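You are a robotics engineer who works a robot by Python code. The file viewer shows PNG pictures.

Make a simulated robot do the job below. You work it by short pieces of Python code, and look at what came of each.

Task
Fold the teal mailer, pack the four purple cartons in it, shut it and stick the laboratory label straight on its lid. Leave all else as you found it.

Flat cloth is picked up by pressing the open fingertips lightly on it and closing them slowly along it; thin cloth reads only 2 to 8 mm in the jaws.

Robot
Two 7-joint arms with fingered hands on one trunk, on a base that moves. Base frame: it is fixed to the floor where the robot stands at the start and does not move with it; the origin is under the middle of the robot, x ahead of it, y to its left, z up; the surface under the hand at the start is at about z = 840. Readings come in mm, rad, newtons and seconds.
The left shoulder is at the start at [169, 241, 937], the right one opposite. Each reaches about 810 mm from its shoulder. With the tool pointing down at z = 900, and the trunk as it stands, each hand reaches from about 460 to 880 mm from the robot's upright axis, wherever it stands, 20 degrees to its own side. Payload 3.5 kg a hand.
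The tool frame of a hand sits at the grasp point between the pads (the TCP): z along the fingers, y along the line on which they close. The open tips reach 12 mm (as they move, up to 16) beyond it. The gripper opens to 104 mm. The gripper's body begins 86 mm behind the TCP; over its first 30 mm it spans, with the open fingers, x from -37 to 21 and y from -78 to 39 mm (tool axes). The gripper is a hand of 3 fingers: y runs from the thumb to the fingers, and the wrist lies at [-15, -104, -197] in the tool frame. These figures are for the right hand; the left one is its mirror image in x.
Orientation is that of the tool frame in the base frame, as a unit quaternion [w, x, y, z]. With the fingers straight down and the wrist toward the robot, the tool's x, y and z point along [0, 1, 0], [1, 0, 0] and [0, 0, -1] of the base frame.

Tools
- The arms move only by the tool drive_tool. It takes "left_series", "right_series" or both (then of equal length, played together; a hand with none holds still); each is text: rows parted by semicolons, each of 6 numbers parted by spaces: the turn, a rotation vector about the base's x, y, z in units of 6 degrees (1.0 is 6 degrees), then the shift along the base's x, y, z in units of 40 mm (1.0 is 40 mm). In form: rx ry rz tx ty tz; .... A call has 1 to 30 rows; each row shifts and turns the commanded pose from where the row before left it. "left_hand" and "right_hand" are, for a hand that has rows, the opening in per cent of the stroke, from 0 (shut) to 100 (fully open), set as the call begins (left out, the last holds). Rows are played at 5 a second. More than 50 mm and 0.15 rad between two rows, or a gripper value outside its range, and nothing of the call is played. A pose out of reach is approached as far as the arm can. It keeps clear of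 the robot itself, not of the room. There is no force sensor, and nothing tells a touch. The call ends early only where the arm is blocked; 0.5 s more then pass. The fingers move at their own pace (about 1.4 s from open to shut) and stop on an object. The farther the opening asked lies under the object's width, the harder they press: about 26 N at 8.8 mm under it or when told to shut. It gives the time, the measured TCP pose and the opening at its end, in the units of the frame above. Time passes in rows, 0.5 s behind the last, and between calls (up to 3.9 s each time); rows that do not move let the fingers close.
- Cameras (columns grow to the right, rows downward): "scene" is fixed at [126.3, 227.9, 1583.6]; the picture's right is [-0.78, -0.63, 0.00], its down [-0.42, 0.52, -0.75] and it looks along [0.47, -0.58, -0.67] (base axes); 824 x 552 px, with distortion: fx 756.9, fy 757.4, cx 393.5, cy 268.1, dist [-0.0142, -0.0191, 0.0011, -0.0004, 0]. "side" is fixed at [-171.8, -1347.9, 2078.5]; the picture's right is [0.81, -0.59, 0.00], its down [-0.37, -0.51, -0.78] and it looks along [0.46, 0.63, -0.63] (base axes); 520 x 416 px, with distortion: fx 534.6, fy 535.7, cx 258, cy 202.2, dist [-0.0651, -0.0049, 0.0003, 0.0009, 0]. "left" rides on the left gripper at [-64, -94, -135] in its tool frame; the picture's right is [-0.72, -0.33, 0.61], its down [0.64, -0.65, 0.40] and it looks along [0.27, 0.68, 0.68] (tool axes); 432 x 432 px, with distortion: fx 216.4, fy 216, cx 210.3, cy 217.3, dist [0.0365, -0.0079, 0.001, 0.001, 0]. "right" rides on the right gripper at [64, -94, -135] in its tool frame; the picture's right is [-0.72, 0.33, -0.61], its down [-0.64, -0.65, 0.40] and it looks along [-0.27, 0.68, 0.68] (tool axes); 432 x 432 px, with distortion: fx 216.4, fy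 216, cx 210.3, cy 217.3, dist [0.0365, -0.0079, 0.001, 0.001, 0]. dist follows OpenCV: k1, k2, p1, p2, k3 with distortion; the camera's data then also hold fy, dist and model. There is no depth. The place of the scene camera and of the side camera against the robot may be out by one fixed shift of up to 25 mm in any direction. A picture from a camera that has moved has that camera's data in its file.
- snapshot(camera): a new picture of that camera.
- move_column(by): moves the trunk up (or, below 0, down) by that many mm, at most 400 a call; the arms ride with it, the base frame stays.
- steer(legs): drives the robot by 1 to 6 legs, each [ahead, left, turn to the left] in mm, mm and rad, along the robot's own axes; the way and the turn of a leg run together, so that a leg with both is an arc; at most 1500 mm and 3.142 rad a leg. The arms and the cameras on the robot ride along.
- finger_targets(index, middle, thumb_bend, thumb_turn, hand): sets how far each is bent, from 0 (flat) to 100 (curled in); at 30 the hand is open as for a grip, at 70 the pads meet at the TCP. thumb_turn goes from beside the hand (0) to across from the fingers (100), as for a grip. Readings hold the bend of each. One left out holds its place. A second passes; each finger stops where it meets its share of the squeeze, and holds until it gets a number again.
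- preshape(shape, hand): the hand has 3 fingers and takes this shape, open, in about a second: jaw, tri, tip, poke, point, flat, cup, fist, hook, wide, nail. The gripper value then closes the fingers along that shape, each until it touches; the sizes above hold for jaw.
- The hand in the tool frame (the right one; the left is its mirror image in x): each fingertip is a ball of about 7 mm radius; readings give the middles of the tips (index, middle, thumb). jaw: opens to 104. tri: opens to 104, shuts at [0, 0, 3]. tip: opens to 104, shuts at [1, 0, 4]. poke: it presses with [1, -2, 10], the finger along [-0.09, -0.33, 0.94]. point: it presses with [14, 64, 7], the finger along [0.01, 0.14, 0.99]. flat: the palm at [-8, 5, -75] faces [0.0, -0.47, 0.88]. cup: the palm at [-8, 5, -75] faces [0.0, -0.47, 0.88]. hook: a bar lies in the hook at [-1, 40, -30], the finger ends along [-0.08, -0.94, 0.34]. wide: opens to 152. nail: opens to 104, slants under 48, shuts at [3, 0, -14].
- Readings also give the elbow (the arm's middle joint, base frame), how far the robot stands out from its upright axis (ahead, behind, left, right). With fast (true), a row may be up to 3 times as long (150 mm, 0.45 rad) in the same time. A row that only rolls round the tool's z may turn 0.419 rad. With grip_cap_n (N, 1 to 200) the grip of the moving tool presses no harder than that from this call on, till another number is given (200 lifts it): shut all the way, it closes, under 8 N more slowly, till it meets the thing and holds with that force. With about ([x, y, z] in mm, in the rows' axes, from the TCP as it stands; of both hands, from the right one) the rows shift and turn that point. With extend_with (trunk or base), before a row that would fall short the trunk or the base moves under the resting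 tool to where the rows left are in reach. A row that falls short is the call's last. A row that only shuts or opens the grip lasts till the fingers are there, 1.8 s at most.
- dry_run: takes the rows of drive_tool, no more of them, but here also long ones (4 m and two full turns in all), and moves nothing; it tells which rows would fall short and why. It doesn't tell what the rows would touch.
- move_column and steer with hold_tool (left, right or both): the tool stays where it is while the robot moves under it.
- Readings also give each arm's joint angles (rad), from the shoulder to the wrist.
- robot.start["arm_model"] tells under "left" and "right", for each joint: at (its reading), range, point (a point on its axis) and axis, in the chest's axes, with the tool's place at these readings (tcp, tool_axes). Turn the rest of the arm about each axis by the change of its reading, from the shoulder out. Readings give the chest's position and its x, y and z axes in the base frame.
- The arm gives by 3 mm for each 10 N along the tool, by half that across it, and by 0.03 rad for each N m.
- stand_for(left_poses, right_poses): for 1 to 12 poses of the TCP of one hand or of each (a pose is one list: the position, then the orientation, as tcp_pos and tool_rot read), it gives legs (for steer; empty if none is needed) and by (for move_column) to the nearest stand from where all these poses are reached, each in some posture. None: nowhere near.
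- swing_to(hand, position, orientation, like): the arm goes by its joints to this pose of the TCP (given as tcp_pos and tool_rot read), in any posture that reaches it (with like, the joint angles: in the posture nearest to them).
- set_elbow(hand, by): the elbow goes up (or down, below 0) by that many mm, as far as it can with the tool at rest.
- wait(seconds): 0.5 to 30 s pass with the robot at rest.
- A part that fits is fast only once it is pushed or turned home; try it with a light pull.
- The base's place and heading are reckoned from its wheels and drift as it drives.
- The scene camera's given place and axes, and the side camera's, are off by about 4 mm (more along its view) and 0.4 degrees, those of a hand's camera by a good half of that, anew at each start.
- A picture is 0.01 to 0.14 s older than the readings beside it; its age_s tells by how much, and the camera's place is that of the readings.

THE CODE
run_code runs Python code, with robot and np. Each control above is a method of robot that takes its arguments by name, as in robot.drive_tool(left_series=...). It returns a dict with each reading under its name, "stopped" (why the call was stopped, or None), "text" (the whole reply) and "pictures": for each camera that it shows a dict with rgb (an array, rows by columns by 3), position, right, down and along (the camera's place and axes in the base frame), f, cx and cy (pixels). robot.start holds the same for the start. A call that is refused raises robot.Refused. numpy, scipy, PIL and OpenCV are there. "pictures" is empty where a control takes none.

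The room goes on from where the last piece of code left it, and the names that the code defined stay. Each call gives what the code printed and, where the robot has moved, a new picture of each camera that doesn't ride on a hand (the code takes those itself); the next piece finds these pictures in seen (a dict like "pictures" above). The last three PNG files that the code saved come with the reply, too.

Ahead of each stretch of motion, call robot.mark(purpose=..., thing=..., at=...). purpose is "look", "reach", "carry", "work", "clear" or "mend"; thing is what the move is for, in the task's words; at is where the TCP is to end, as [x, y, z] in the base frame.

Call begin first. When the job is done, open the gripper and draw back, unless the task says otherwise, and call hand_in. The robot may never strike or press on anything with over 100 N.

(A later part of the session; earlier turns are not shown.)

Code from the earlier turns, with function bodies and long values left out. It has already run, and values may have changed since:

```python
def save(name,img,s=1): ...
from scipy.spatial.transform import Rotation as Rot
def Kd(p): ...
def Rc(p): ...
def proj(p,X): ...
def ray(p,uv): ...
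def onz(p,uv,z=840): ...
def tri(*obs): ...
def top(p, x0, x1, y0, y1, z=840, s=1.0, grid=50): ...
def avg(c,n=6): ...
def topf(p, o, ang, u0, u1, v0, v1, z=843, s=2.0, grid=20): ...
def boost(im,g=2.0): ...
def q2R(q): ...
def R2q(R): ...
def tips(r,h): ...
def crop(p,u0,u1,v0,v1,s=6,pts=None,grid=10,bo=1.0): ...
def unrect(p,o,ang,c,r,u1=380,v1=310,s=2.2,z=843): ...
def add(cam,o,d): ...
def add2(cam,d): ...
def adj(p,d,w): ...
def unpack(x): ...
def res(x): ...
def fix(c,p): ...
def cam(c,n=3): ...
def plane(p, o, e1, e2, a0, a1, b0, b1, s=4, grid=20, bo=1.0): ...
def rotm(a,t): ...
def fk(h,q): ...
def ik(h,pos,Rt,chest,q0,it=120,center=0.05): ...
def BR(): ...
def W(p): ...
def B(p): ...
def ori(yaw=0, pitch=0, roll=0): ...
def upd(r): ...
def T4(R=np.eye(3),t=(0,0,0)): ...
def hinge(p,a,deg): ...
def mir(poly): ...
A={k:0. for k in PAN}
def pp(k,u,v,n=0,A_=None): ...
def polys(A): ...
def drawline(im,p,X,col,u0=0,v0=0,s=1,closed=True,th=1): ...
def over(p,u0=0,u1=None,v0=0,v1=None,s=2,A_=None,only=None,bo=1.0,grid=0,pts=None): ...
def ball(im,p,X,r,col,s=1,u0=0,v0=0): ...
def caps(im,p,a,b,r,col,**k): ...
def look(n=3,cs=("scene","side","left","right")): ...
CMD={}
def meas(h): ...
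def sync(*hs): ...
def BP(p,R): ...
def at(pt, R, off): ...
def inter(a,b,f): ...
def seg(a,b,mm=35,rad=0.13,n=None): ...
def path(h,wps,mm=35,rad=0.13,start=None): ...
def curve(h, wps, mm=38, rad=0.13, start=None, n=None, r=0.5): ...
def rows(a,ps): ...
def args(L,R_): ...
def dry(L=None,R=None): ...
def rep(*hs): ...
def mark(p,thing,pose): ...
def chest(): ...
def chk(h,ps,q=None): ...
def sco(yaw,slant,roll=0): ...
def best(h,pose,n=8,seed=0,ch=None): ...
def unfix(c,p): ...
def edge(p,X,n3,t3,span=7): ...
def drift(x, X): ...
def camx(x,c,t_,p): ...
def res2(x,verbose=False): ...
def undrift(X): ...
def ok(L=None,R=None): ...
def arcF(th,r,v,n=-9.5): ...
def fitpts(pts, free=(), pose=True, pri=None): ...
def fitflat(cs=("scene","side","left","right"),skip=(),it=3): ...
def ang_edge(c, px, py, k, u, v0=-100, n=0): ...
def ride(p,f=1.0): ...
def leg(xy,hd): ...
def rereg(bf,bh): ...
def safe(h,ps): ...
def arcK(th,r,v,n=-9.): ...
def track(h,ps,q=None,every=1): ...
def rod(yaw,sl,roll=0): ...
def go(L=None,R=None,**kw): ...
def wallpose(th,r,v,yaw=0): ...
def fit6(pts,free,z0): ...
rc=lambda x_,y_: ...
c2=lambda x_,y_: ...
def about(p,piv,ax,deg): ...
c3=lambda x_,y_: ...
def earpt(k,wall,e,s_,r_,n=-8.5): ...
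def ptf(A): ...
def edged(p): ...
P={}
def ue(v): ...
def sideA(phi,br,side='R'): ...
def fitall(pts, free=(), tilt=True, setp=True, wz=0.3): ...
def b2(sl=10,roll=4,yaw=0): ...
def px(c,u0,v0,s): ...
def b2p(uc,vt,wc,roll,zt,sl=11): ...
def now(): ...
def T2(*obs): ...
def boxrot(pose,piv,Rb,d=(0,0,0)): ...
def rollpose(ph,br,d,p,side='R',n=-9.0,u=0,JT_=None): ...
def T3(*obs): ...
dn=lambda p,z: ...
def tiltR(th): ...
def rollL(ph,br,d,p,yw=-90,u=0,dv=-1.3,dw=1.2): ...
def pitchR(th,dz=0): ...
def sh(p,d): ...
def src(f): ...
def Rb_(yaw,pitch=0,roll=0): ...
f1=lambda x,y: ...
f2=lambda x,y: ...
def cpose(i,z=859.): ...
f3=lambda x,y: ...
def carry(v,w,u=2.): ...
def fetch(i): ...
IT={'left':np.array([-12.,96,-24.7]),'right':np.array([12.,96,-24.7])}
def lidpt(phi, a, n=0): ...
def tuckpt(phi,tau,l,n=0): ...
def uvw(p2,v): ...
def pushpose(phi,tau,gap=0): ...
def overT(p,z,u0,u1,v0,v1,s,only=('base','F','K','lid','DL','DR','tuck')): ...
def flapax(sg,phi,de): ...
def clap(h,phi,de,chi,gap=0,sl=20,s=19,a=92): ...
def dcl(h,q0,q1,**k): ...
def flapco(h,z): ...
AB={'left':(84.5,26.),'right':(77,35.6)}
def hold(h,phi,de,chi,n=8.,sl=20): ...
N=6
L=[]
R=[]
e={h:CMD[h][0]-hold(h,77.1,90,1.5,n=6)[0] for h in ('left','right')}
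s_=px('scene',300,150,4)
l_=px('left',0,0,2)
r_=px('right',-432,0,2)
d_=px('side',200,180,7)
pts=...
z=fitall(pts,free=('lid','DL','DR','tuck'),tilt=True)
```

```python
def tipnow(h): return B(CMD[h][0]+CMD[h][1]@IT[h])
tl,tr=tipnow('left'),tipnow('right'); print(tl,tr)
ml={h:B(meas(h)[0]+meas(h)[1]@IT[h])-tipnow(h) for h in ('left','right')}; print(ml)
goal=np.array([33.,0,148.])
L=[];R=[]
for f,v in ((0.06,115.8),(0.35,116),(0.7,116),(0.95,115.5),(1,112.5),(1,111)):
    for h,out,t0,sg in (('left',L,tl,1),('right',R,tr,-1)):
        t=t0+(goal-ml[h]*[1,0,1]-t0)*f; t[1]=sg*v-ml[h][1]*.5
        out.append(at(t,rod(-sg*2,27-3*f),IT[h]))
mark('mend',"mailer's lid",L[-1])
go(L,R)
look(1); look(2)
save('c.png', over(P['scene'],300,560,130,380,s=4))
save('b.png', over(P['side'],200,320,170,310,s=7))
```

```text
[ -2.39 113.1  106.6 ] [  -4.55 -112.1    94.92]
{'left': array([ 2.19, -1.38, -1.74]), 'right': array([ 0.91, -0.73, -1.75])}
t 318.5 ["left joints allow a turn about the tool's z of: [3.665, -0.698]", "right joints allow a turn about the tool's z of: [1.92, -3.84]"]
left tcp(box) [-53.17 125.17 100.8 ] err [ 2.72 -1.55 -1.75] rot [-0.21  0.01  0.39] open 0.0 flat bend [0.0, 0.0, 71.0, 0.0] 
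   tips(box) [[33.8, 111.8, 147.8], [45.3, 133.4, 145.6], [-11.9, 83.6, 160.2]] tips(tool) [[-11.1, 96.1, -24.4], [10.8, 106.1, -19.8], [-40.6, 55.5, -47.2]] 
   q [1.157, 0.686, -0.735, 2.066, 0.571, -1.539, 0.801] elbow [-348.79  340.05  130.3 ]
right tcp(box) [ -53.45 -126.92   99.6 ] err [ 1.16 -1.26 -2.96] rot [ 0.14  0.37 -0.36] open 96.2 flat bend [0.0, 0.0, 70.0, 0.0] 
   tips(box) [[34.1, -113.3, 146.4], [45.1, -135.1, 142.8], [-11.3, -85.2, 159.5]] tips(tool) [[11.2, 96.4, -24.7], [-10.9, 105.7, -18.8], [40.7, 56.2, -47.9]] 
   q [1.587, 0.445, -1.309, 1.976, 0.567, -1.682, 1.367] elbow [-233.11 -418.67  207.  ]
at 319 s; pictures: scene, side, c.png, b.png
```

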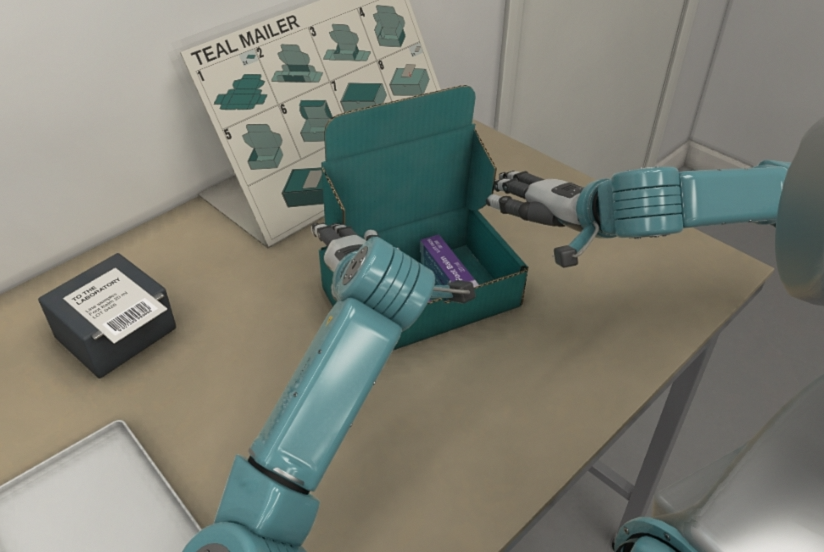

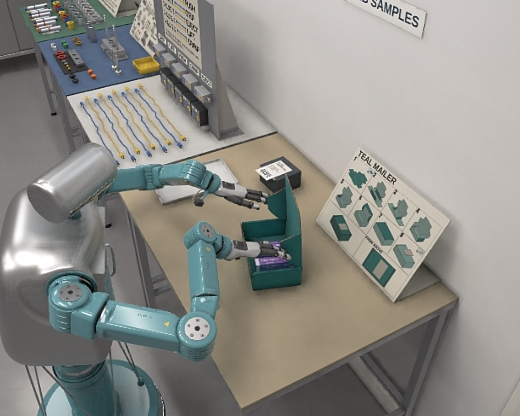

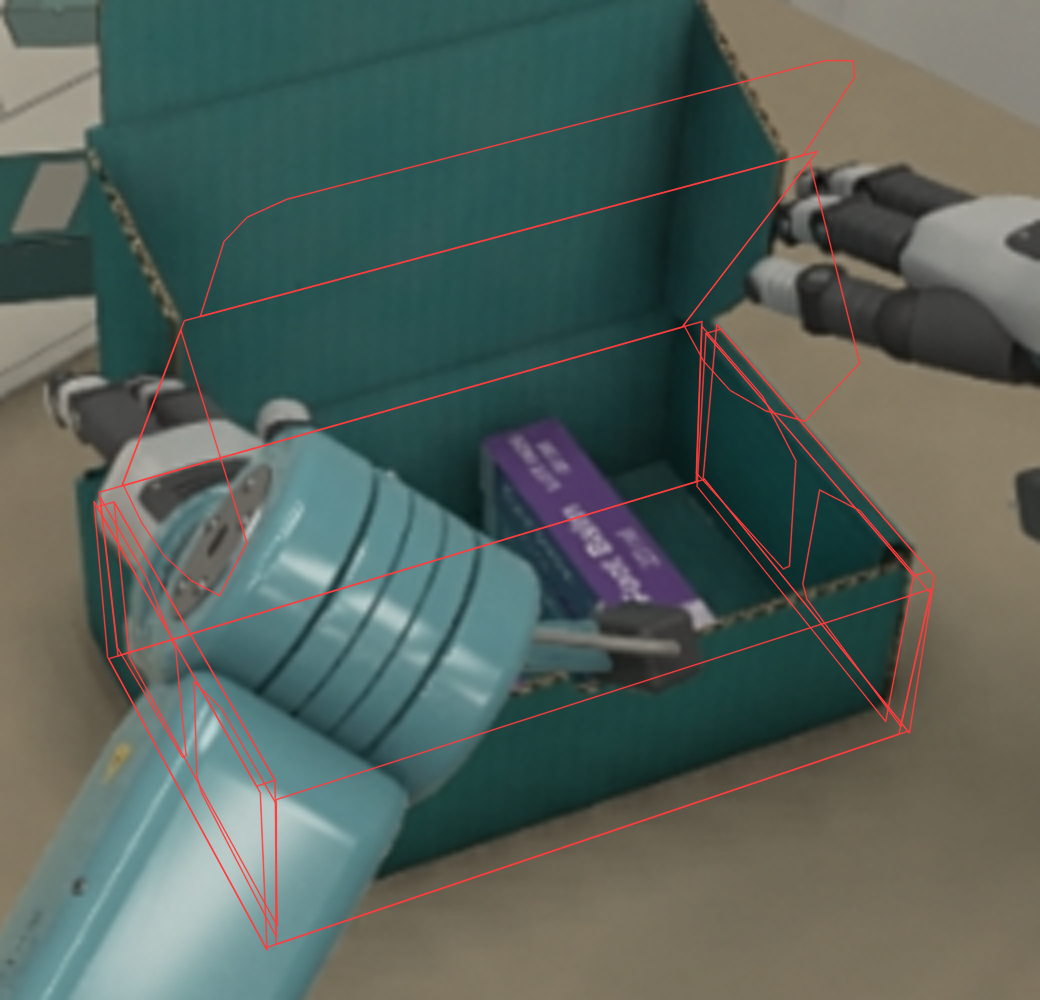

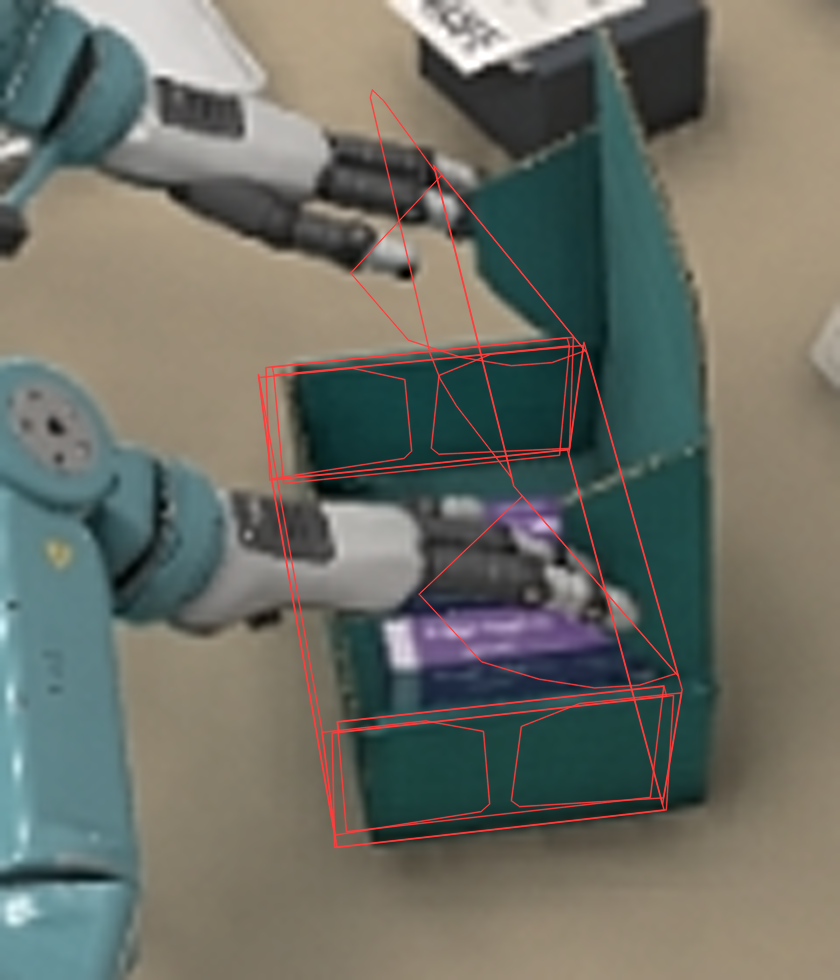

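```python
look(3)
save('c.png', crop(P['scene'],300,560,70,360,s=4,grid=0))
save('a.png', np.hstack([crop(P['left'],0,432,0,432,s=2,grid=0),crop(P['right'],0,432,0,432,s=2,grid=0)]))
print([j['range'] for j in robot.start['arm_model']['right']['joints']] if 'joints' in robot.start['arm_model']['right'] else robot.start['arm_model']['right'].keys())
def pinchpose(phi,tau,sig,l=54,v=0,du=0,lag=0):
    g=np.radians(phi-tau+lag); et=np.array([-np.cos(g),0,np.sin(g)]); no=np.array([np.sin(g),0,np.cos(g)])
    y=-no; zz=-et*np.cos(np.radians(sig))+np.array([0,1.,0])*np.sin(np.radians(sig)); R_=np.column_stack([np.cross(y,zz),y,zz])
    return at(uvw(tuckpt(phi,tau,l),v)+[du,0,0],R_,[0,0,3.5])
for sig in (40,55,65):
    ps_=curve('right',[BP(np.array([-150,-150,260.]),ori(60,10)),pinchpose(55,0,sig,l=95,du=-70)],mm=45)+[pinchpose(55,t,sig,du=-70) for t in range(0,111,8)]
    print(sig,len(ps_)); track('right',ps_,every=4)
```

```text
dict_keys(['at', 'range', 'point', 'axis', 'slides', 'tcp', 'tool_axes'])
40 40
0 0 0.00 mg0.42 [ 1.68  0.52 -1.34  2.05  0.7  -1.58  1.31] el [-237. -440.  234.] wr [-210. -167.  290.]
4 0 0.00 mg0.40 [ 1.89  0.74 -1.27  2.11  1.2  -1.25  0.81] el [-268. -499.  288.] wr [-217. -236.  370.]
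8 0 0.00 mg0.50 [ 1.9   0.74 -1.15  2.01  1.56 -1.17  0.16] el [-270. -500.  295.] wr [-203. -255.  413.]
12 0 0.00 mg0.63 [ 1.86  0.63 -1.06  1.88  1.73 -1.22 -0.42] el [-252. -472.  290.] wr [-183. -240.  430.]
16 0 0.00 mg0.69 [ 1.85  0.49 -1.02  1.75  1.83 -1.32 -0.97] el [-235. -434.  288.] wr [-164. -209.  439.]
20 0 0.00 mg0.57 [ 1.88  0.36 -1.04  1.6   1.9  -1.43 -1.51] el [-225. -395.  298.] wr [-148. -171.  448.]
24 0 0.00 mg0.46 [ 1.95  0.23 -1.11  1.43  1.94 -1.54 -2.04] el [-223. -356.  318.] wr [-138. -129.  457.]
28 0 0.00 mg0.64 [ 1.93  0.3  -1.24  1.68  1.68 -1.37 -2.14] el [-223. -375.  307.] wr [-177. -117.  406.]
32 0 0.00 mg0.37 [ 1.97  0.36 -1.52  2.14  1.   -1.22 -1.81] el [-227. -393.  311.] wr [-277. -117.  318.]
36 0 0.00 mg0.27 [ 1.76  0.3  -1.8   2.25  0.09 -1.42 -1.74] el [-220. -376.  240.] wr [-315. -117.  191.]
39 0 0.00 mg0.47 [ 1.41  0.34 -1.8   2.05 -0.59 -1.32 -1.92] el [-245. -388.  142.] wr [-295. -117.   92.]
55 41
0 0 0.00 mg0.42 [ 1.68  0.52 -1.34  2.05  0.7  -1.58  1.31] el [-237. -440.  234.] wr [-210. -167.  290.]
4 0 0.00 mg0.39 [ 1.88  0.74 -1.27  2.12  1.18 -1.25  0.82] el [-268. -499.  288.] wr [-218. -236.  368.]
8 0 0.00 mg0.47 [ 1.89  0.77 -1.15  2.05  1.52 -1.13  0.2 ] el [-274. -506.  292.] wr [-209. -259.  407.]
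12 0 0.00 mg0.55 [ 1.81  0.69 -1.04  1.97  1.68 -1.12 -0.39] el [-260. -488.  277.] wr [-193. -254.  415.]
16 0 0.00 mg0.65 [ 1.74  0.57 -0.95  1.86  1.79 -1.19 -0.97] el [-244. -458.  260.] wr [-172. -237.  416.]
20 0 0.00 mg0.69 [ 1.72  0.44 -0.91  1.72  1.87 -1.32 -1.54] el [-230. -421.  253.] wr [-148. -210.  418.]
24 0 0.00 mg0.54 [ 1.75  0.31 -0.93  1.55  1.92 -1.47 -2.09] el [-221. -383.  263.] wr [-125. -176.  425.]
28 0 0.00 mg0.55 [ 1.72  0.3  -1.01  1.55  1.8  -1.45 -2.45] el [-220. -377.  251.] wr [-121. -156.  392.]
32 0 0.00 mg0.48 [ 1.78  0.47 -1.28  2.04  1.31 -1.12 -2.32] el [-231. -426.  262.] wr [-222. -156.  336.]
36 0 0.00 mg0.25 [ 1.78  0.5  -1.65  2.26  0.43 -1.05 -2.05] el [-233. -431.  253.] wr [-278. -156.  235.]
40 0 0.00 mg0.39 [ 1.52  0.48 -1.8   2.12 -0.44 -1.05 -2.08] el [-244. -428.  176.] wr [-271. -156.  119.]
65 41
0 0 0.00 mg0.42 [ 1.68  0.52 -1.34  2.05  0.7  -1.58  1.31] el [-237. -440.  234.] wr [-210. -167.  290.]
4 0 0.00 mg0.39 [ 1.88  0.75 -1.27  2.12  1.19 -1.24  0.81] el [-269. -500.  288.] wr [-218. -237.  369.]
8 0 0.00 mg0.44 [ 1.88  0.78 -1.14  2.07  1.5  -1.1   0.19] el [-276. -510.  289.] wr [-212. -262.  403.]
12 0 0.00 mg0.50 [ 1.78  0.72 -1.02  2.01  1.66 -1.05 -0.42] el [-265. -497.  268.] wr [-198. -262.  405.]
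16 0 0.00 mg0.59 [ 1.66  0.61 -0.9   1.92  1.78 -1.11 -1.04] el [-250. -469.  241.] wr [-175. -250.  399.]
20 0 0.00 mg0.74 [ 1.6   0.46 -0.82  1.77  1.87 -1.27 -1.65] el [-234. -429.  222.] wr [-145. -229.  396.]
24 0 0.00 mg0.55 [ 1.62  0.31 -0.81  1.57  1.92 -1.46 -2.23] el [-223. -386.  227.] wr [-113. -196.  401.]
28 0 0.00 mg0.37 [ 1.59  0.28 -0.87  1.52  1.81 -1.48 -2.63] el [-222. -375.  216.] wr [-101. -176.  371.]
32 0 0.00 mg0.37 [ 1.63  0.49 -1.13  1.98  1.42 -1.13 -2.64] el [-235. -432.  223.] wr [-194. -176.  328.]
36 0 0.00 mg0.30 [ 1.82  0.58 -1.65  2.21  0.61 -0.82 -2.29] el [-242. -455.  262.] wr [-250. -176.  243.]
40 0 0.00 mg0.38 [ 1.64  0.55 -1.84  2.14 -0.3  -0.87 -2.17] el [-243. -447.  209.] wr [-252. -176.  141.]
at 319 s; pictures: c.png, a.png
```

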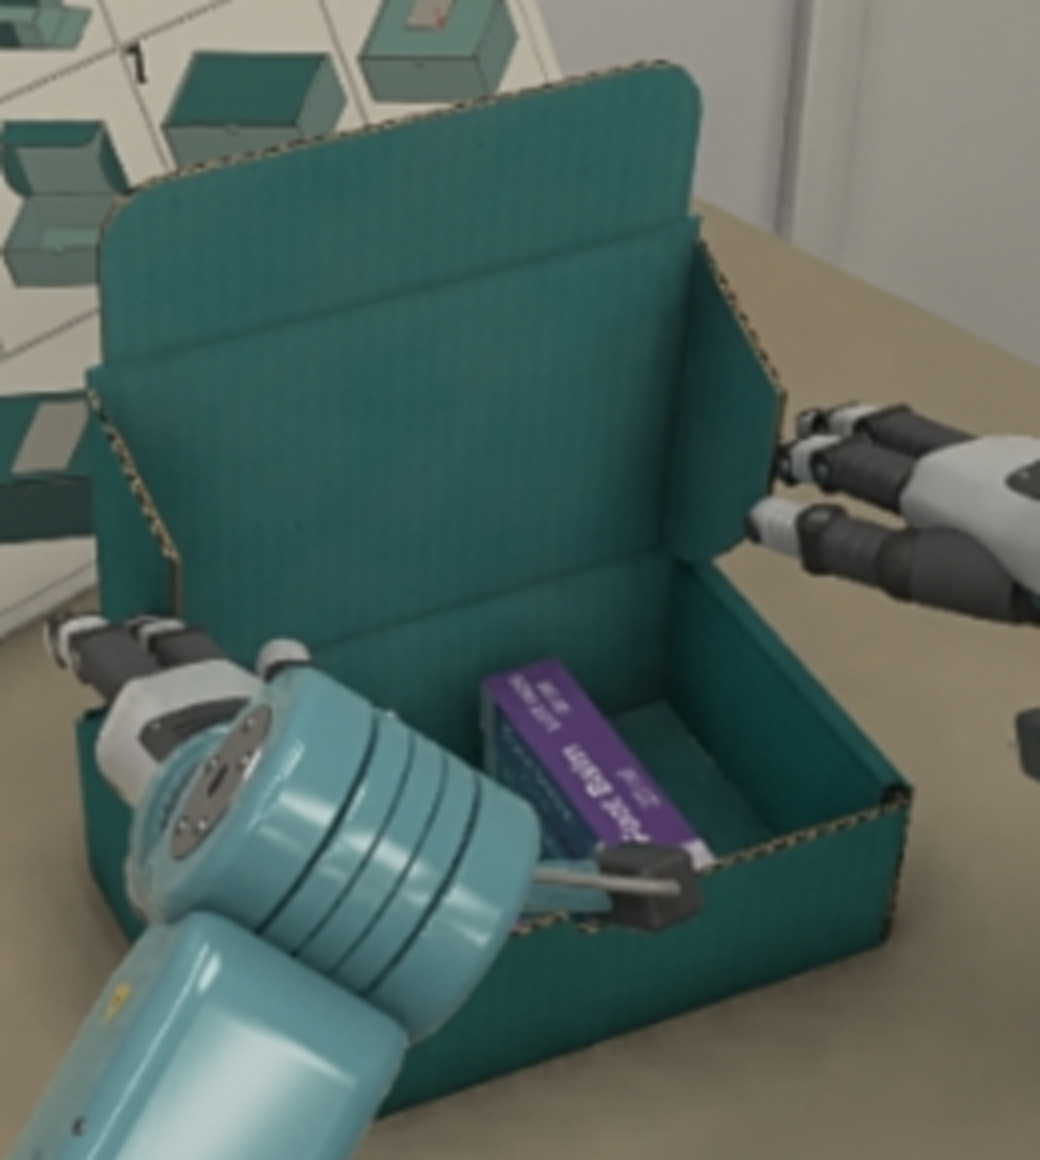

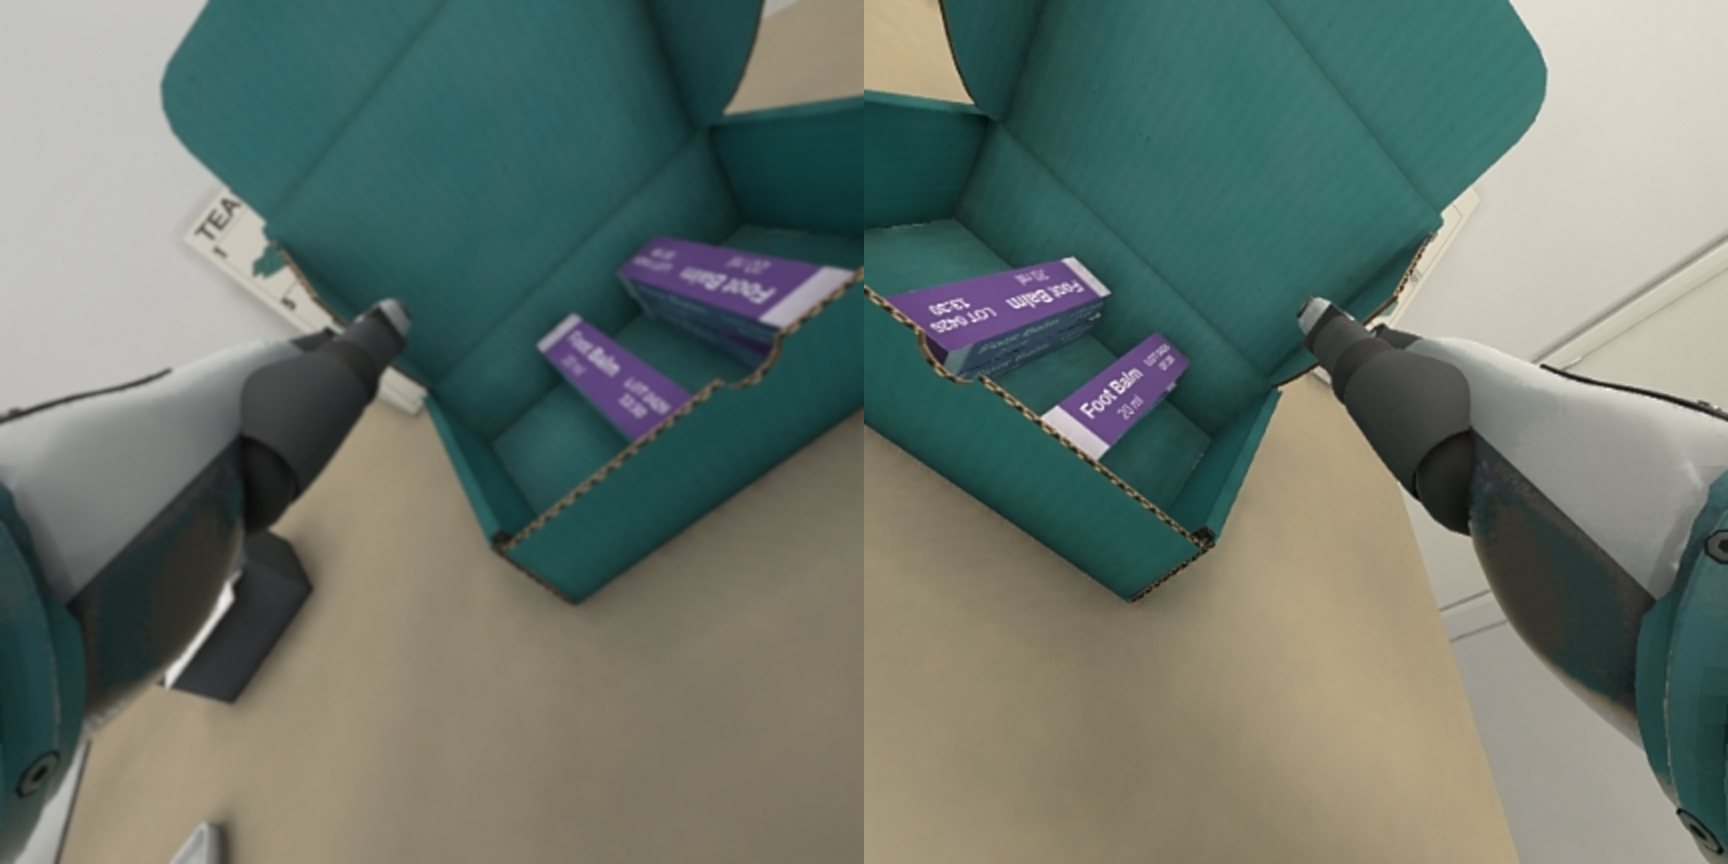

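```python
s_=px('scene',300,70,4); l_=px('left',0,0,2); r_=px('right',-432,0,2)
pts=[s_('base',-72,-117.5,0,887,940),s_('F',-143,-114,0,906,800),s_('K',143,114,0,86,712),s_('lid',284,106,0,91,372),s_('lid',284,-106,0,700,216),s_('DR',256,-168,0,784,391),s_('DL',256,168,0,177,560),s_('tuck',349,-85,0,665,65),s_('base',72,117.5,0,88,870),
 l_('base',-72,117.5,0,576,603),l_('F',-143,114,0,502,548),l_('lid',284,106,0,265,230),l_('DL',256,168,0,313,296),r_('base',-72,-117.5,0,1130,600),r_('F',-143,-114,0,1208,546),r_('lid',284,-106,0,1444,219),r_('DR',256,-168,0,1399,294),r_('K',143,-114,0,1277,387)]
A.update(lid=4)
z=fitall(pts,free=('lid','DL','DR','tuck'),tilt=True)
flapco('left',z); flapco('right',z); rep('left','right')
```

```text
d [15.1  0.1 -0.4] yaw/pitch/roll [0.5 0.1 0.2] {'lid': 8.5, 'DL': 92.8, 'DR': 89.8, 'tuck': 4.4}
res [('lebase', [-0.2, 1.7]), ('leDL', [1.5, 0.7])]
{'O': array([ 562.26, -389.16,  840.  ]), 'ang': np.float64(-0.47403809250854834)}
left index a,b,n [79.7 52.4  7.6]
left middle a,b,n [76.7 39.2 29.4]
left thumb a,b,n [ 95.4  98.3 -17. ]
  dir [-0.47 -0.88 -0.08]
right index a,b,n [78.7 54.7  6.2]
right middle a,b,n [75.8 43.  28.8]
right thumb a,b,n [ 94.5  98.6 -21.6]
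  dir [-0.47 -0.88 -0.02]
left tcp(box) [-67.22 125.63 100.8 ] err [ 2.71 -1.57 -1.75] rot [-0.21  0.01  0.39] open 0.0 flat bend [0.0, 0.0, 71.0, 0.0] 
   tips(box) [[19.7, 111.5, 147.8], [31.3, 133.0, 145.6], [-26.3, 83.7, 160.2]] tips(tool) [[-11.1, 96.1, -24.4], [10.8, 106.1, -19.8], [-40.6, 55.5, -47.2]] 
   q [1.157, 0.686, -0.735, 2.066, 0.571, -1.539, 0.801] elbow [-361.04  342.97  130.3 ]
right tcp(box) [ -69.61 -126.46   99.6 ] err [ 1.15 -1.27 -2.96] rot [ 0.14  0.37 -0.36] open 96.2 flat bend [0.0, 0.0, 70.0, 0.0] 
   tips(box) [[18.0, -113.6, 146.4], [28.9, -135.5, 142.8], [-27.1, -85.0, 159.5]] tips(tool) [[11.2, 96.4, -24.7], [-10.9, 105.7, -18.8], [40.7, 56.2, -47.9]] 
   q [1.587, 0.445, -1.309, 1.976, 0.567, -1.682, 1.367] elbow [-251.71 -416.69  207.  ]
at 319 s; pictures: none, as the robot has not moved
```

```python
def hold2(h,phi,de,a,b,n,sl=22,dchi=2):
    sg=1 if h=='left' else -1; o,ea,eb,no=flapax(sg,phi,de)
    return at(o+a*ea+b*eb+n*no,rod(-sg*(90-de+dchi),sl),IT[h])
ml={h:B(meas(h)[0]+meas(h)[1]@IT[h])-tipnow(h) for h in ('left','right')}; print(ml)
seq=[(85,83,79,53,7.5,23.5),(83,75,79,53,8,23),(81,68,80,51,8,22),(80,66,83,38,8,21),(80,66,86,24,8,20),(80,66,89,11,8.5,19),(80,67,90,3,8.5,19)]
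def cor(h,p,k=1): return (p[0]-BR()@(ml[h]*[k,.5*k,k]),p[1])
L=[cor('left',hold2('left',*q)) for q in seq]; R=[cor('right',hold2('right',*q)) for q in seq]
for a_,b_ in zip(L,R): print(B(a_[0]+a_[1]@IT['left']).round(1),B(b_[0]+b_[1]@IT['right']).round(1))
mark('mend',"mailer's dust flaps",L[-1])
go(L,R)
look(1); look(2)
A.update(DL=67,DR=67,lid=14.4,tuck=2)
save('c.png', over(P['scene'],300,560,70,360,s=4))
save('a.png', np.hstack([over(P['left'],s=2),over(P['right'],s=2)]))
save('b.png', over(P['side'],200,320,160,310,s=7))
```

```text
{'left': array([ 2.83, -0.8 , -1.72]), 'right': array([ 1.54, -1.92, -3.48])}
[ 16.2 120.3 148.2] [  17.5 -118.9  150. ]
[ 16.2 127.8 146.4] [  17.5 -126.5  148.2]
[ 18.3 132.9 146.1] [  19.6 -131.6  147.9]
[ 29.2 129.2 150.3] [  30.5 -127.8  152.1]
[ 41.2 123.5 155.5] [  42.5 -122.1  157.2]
[ 52.6 118.6 160.5] [  53.9 -117.3  162.3]
[ 59.5 115.4 162.7] [  60.8 -114.   164.5]
t 320.4 ["left joints allow a turn about the tool's z of: [1.745, -1.571]", "right joints allow a turn about the tool's z of: [2.793, -2.269]"]
left tcp(box) [ -8.31 159.33 106.8 ] err [ 2.1  -1.9  -1.34] rot [ 0.2  -0.17  0.17] open 95.9 flat bend [0.0, 0.0, 71.0, 0.0] 
   tips(box) [[61.4, 113.1, 163.2], [81.3, 129.5, 160.2], [8.1, 106.7, 169.4]] tips(tool) [[-12.4, 96.6, -26.3], [10.8, 106.1, -19.8], [-40.6, 55.5, -47.2]] 
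   q [1.168, 0.761, -0.651, 1.721, 1.002, -1.079, 0.157] elbow [-376.04  362.14  141.3 ]
right tcp(box) [  -9.05 -161.7   108.3 ] err [ 0.07 -1.83 -1.6 ] rot [ 0.08  0.35 -0.18] open 96.2 flat bend [1.0, 0.0, 70.0, 0.0] 
   tips(box) [[61.5, -116.3, 162.4], [81.0, -132.3, 160.0], [8.3, -109.1, 171.9]] tips(tool) [[11.8, 96.0, -24.5], [-10.9, 105.7, -18.8], [40.7, 56.2, -47.9]] 
   q [1.559, 0.695, -1.255, 1.85, 0.752, -1.059, 0.852] elbow [-281.17 -482.6   205.8 ]
at 320 s; pictures: scene, side, c.png, a.png, b.png
```

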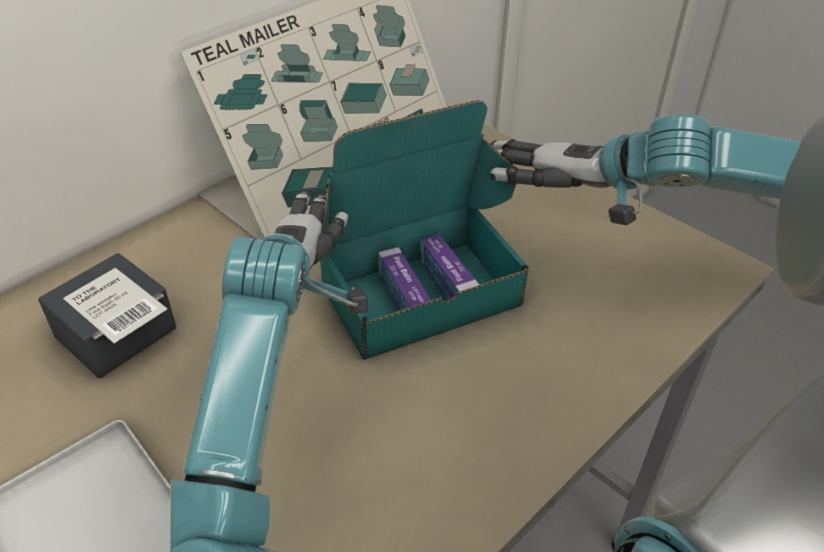

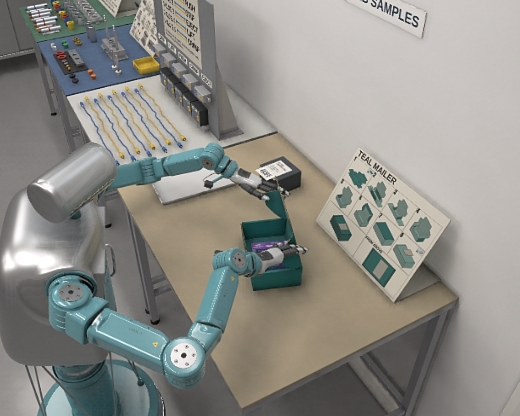

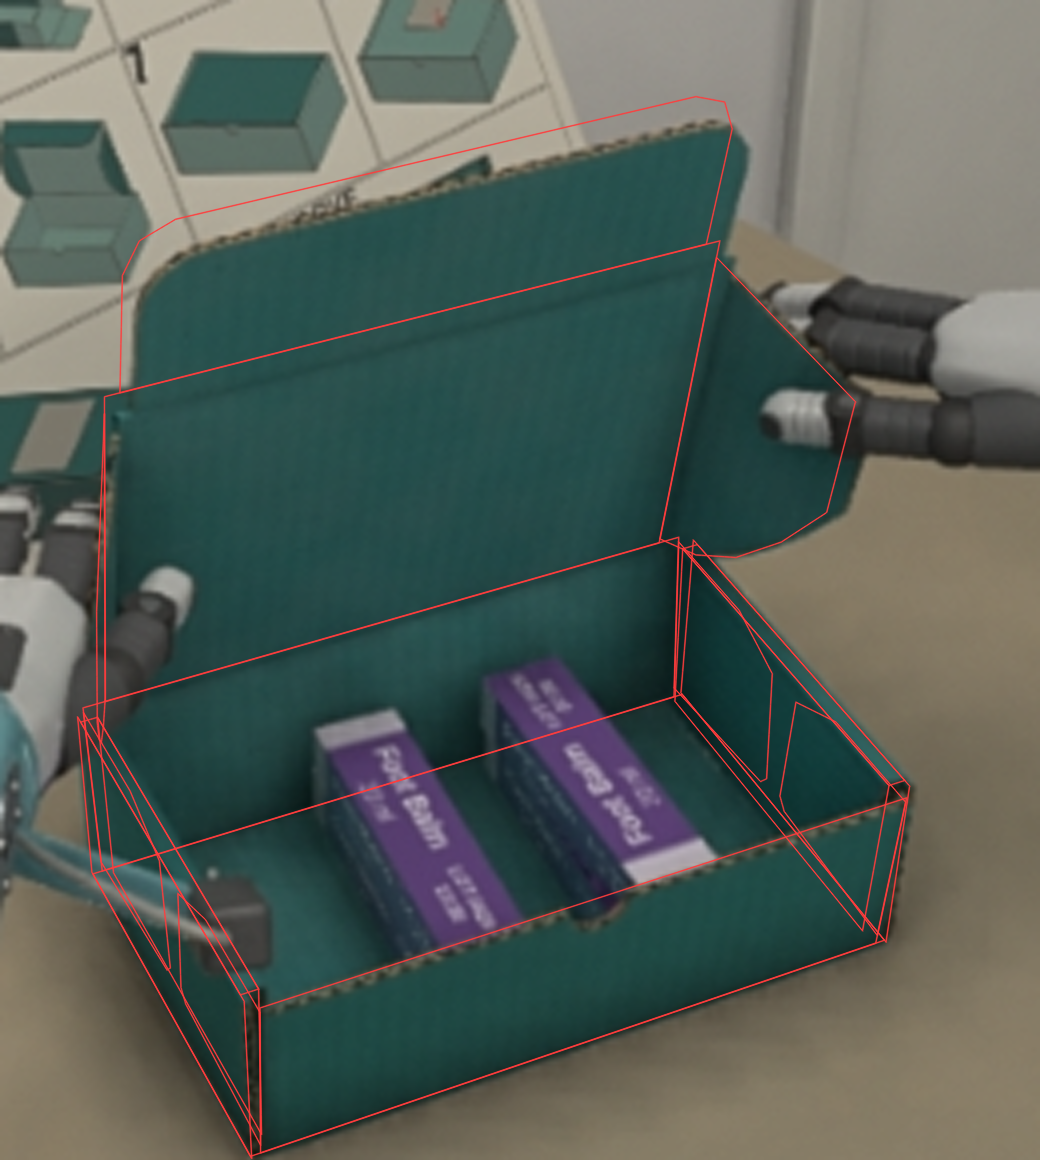

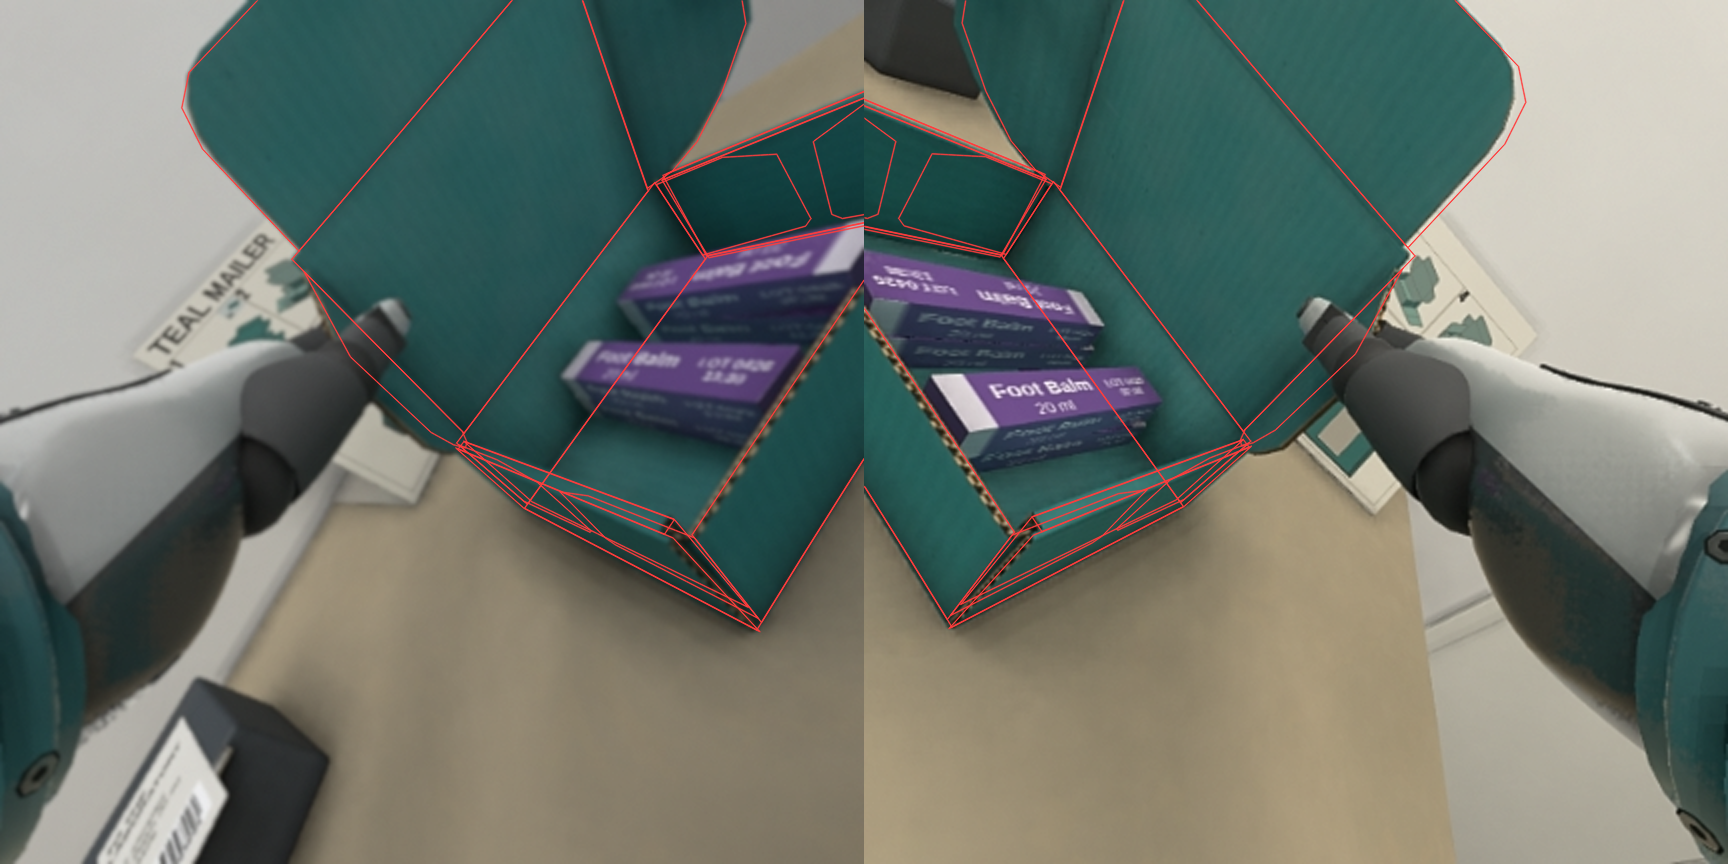

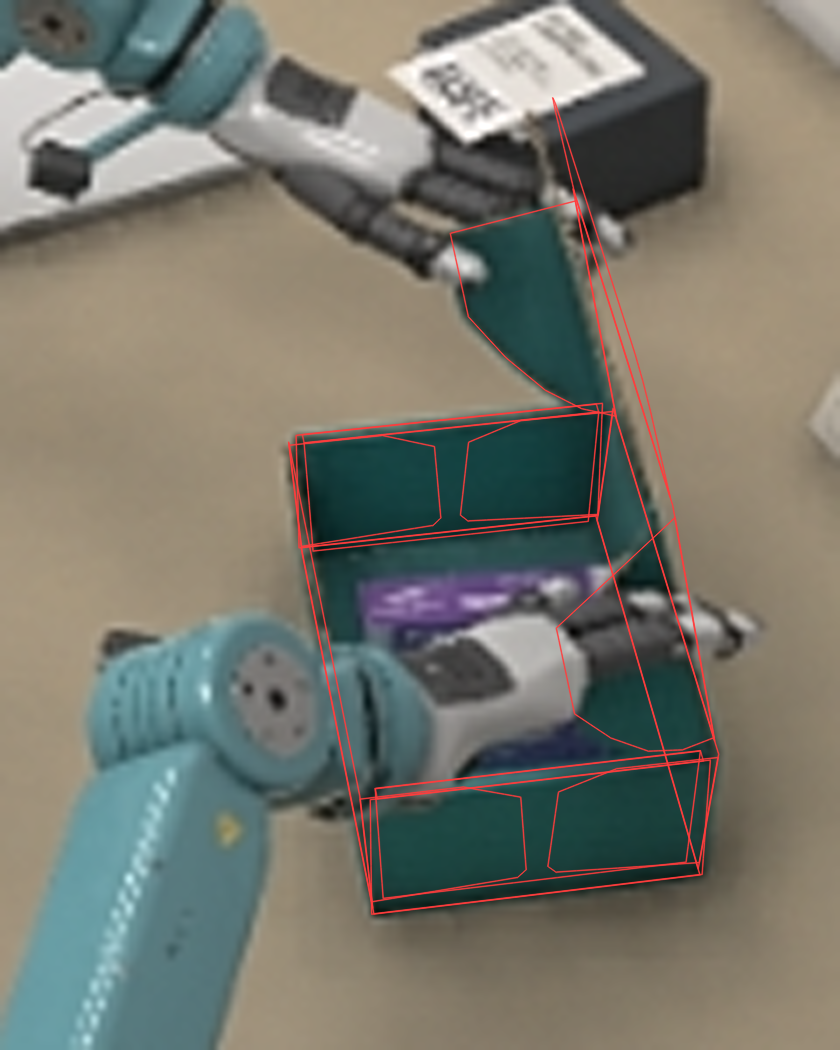

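```python
s_=px('scene',300,70,4); l_=px('left',0,0,2); r_=px('right',-432,0,2); d_=px('side',200,160,7)
pts=[s_('base',-72,-117.5,0,888,940),s_('F',-143,-114,0,907,800),s_('base',-72,117.5,0,252,1156),s_('F',-143,114,0,259,1011),s_('lid',284,106,0,118,414),s_('lid',284,-106,0,735,258),s_('DR',205,-168,0,848,510),s_('tuck',349,-85,0,716,122),
 l_('base',-72,117.5,0,758,630),l_('lid',284,106,0,294,257),l_('DR',205,-168,0,751,20),r_('base',-72,-117.5,0,951,627),r_('lid',284,-106,0,1411,253),r_('DL',205,168,0,954,22),d_('DL',256,168,0,447,228)]
z=fitall(pts,free=('lid','DL','DR','tuck'),tilt=False)
flapco('left',z); flapco('right',z)
save('c.png', over(P['scene'],300,560,70,360,s=4))
```

```text
d [-0.3 -0.2  0. ] yaw/pitch/roll [ 0. -0.  0.] {'lid': 17.4, 'DL': 61.5, 'DR': 58.1, 'tuck': 3.5}
res []
{'O': array([ 561.93, -389.22,  840.  ]), 'ang': np.float64(-0.4737889362527933)}
left index a,b,n [90.4 -0.6  9.1]
left middle a,b,n [ 84.9 -10.1  32.3]
left thumb a,b,n [110.4  40.1 -20.9]
  dir [-0.51 -0.86  0.02]
right index a,b,n [91.5  1.2 11. ]
right middle a,b,n [85.8 -7.  34.7]
right thumb a,b,n [112.   39.9 -21.1]
  dir [-0.51 -0.86  0.06]
at 320 s; pictures: c.png
```

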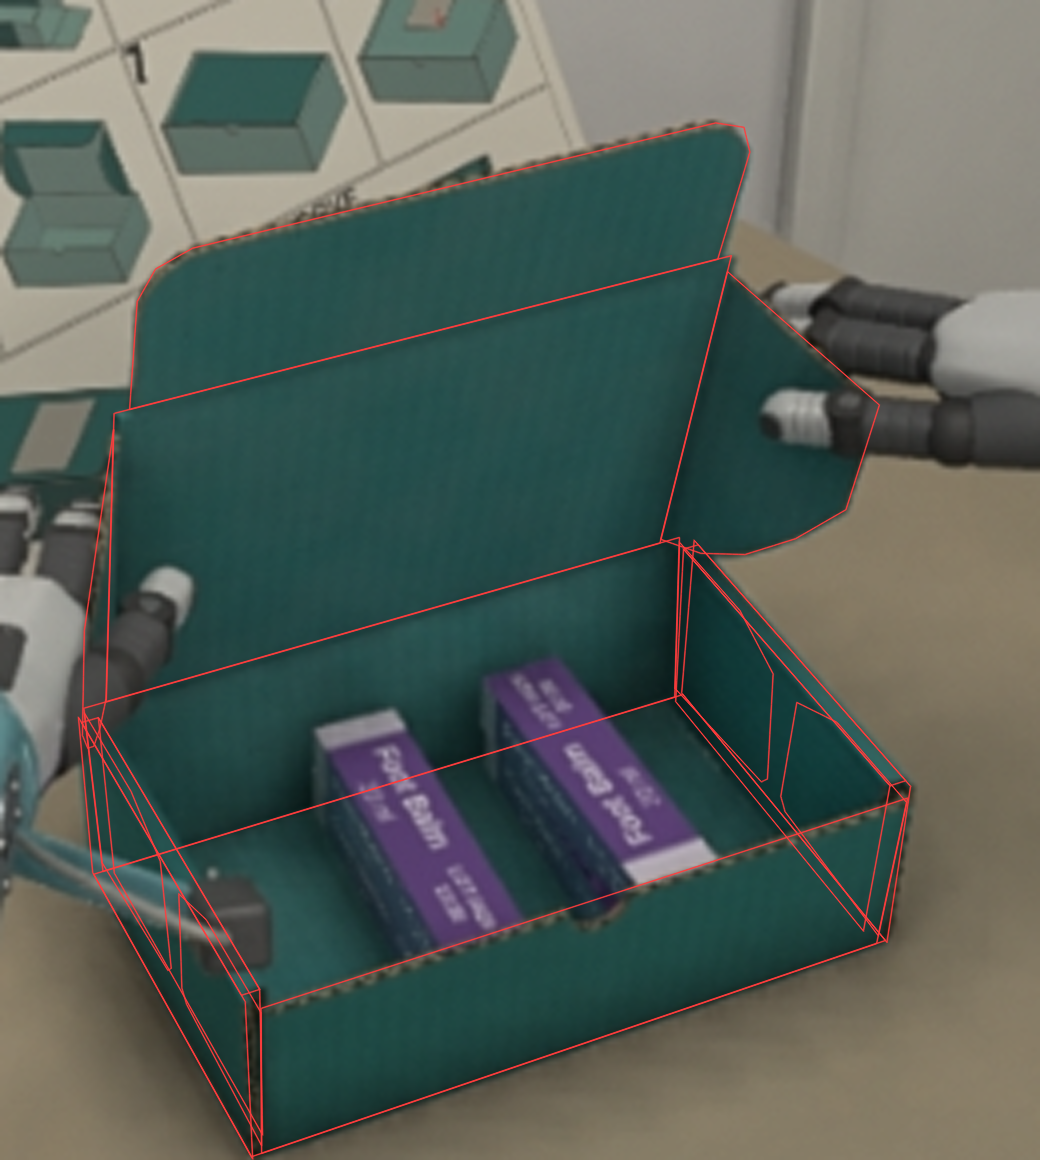

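```python
ml={h:B(meas(h)[0]+meas(h)[1]@IT[h])-tipnow(h) for h in ('left','right')}; print(ml)
def sq(h,phi,v,chi,sl=19,du=0):
    sg=1 if h=='left' else -1
    return cor(h,at(uvw(lidpt(phi,91,3.5),sg*v)+[du,0,0],rod(-sg*chi,sl),IT[h]))
seq=[(77,112.5,23),(77,111,17),(77,110.7,10),(77,110.7,3.5),(77,110.7,-1),(75,110.7,-1.5),(70,110.7,-1.5),(64,110.7,-1.5),(58,110.7,-1.5),(52,110.7,-1.5),(48,110.7,-1)]
L=[sq('left',*q) for q in seq]; R=[sq('right',*q) for q in seq]
for a_,b_ in zip(L,R): print(B(a_[0]+a_[1]@IT['left']).round(1),B(b_[0]+b_[1]@IT['right']).round(1))
mark('work',"mailer's lid",L[-1])
go(L,R)
look(1); look(2)
A.update(DL=90,DR=90,lid=94.4-48,tuck=2)
save('c.png', over(P['scene'],300,560,130,380,s=4))
save('a.png', np.hstack([over(P['left'],s=2),over(P['right'],s=2)]))
save('b.png', over(P['side'],200,320,170,310,s=7))
```

```text
{'left': array([ 2.08, -1.88, -1.29]), 'right': array([ 0.55, -2.13, -1.96])}
[ 58.3 113.4 163. ] [  59.8 -111.4  163.7]
[ 58.3 111.9 163. ] [  59.8 -109.9  163.7]
[ 58.3 111.6 163. ] [  59.8 -109.6  163.7]
[ 58.3 111.6 163. ] [  59.8 -109.6  163.7]
[ 58.3 111.6 163. ] [  59.8 -109.6  163.7]
[ 55.2 111.6 162.4] [  56.7 -109.6  163.1]
[ 47.5 111.6 160.3] [  49.  -109.6  161. ]
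[ 38.6 111.6 156.9] [  40.1 -109.6  157.6]
[ 30.1 111.6 152.6] [  31.6 -109.6  153.3]
[ 22.1 111.6 147.5] [  23.6 -109.6  148.1]
[ 17.  111.6 143.6] [  18.6 -109.6  144.2]
t 323.1 ["left joints allow a turn about the tool's z of: [3.84, -0.698]", "right joints allow a turn about the tool's z of: [1.571, -4.014]"]
left tcp(box) [-63.19 123.38  87.3 ] err [ 2.7   1.19 -1.65] rot [-0.35 -0.11  0.66] open 0.1 flat bend [0.0, 0.0, 71.0, 0.0] 
   tips(box) [[19.8, 113.7, 143.8], [30.2, 137.2, 140.7], [-25.0, 84.3, 150.3]] tips(tool) [[-12.4, 96.6, -26.3], [10.8, 106.1, -19.8], [-40.6, 55.5, -47.2]] 
   q [1.077, 0.667, -0.754, 2.11, 0.386, -1.515, 0.881] elbow [-368.93  335.67  108.5 ]
right tcp(box) [ -63.8  -121.13   89.3 ] err [ 0.57 -0.94 -0.32] rot [ 0.7  -0.01 -0.8 ] open 0.0 flat bend [0.0, 0.0, 70.0, 0.0] 
   tips(box) [[19.1, -112.5, 144.2], [29.6, -135.6, 141.3], [-25.0, -82.4, 153.4]] tips(tool) [[11.9, 95.9, -24.9], [-10.9, 105.7, -18.8], [40.7, 56.2, -47.9]] 
   q [1.525, 0.415, -1.337, 1.988, 0.398, -1.714, 1.428] elbow [-254.14 -407.63  187.1 ]
at 323 s; pictures: scene, side, c.png, a.png, b.png
```

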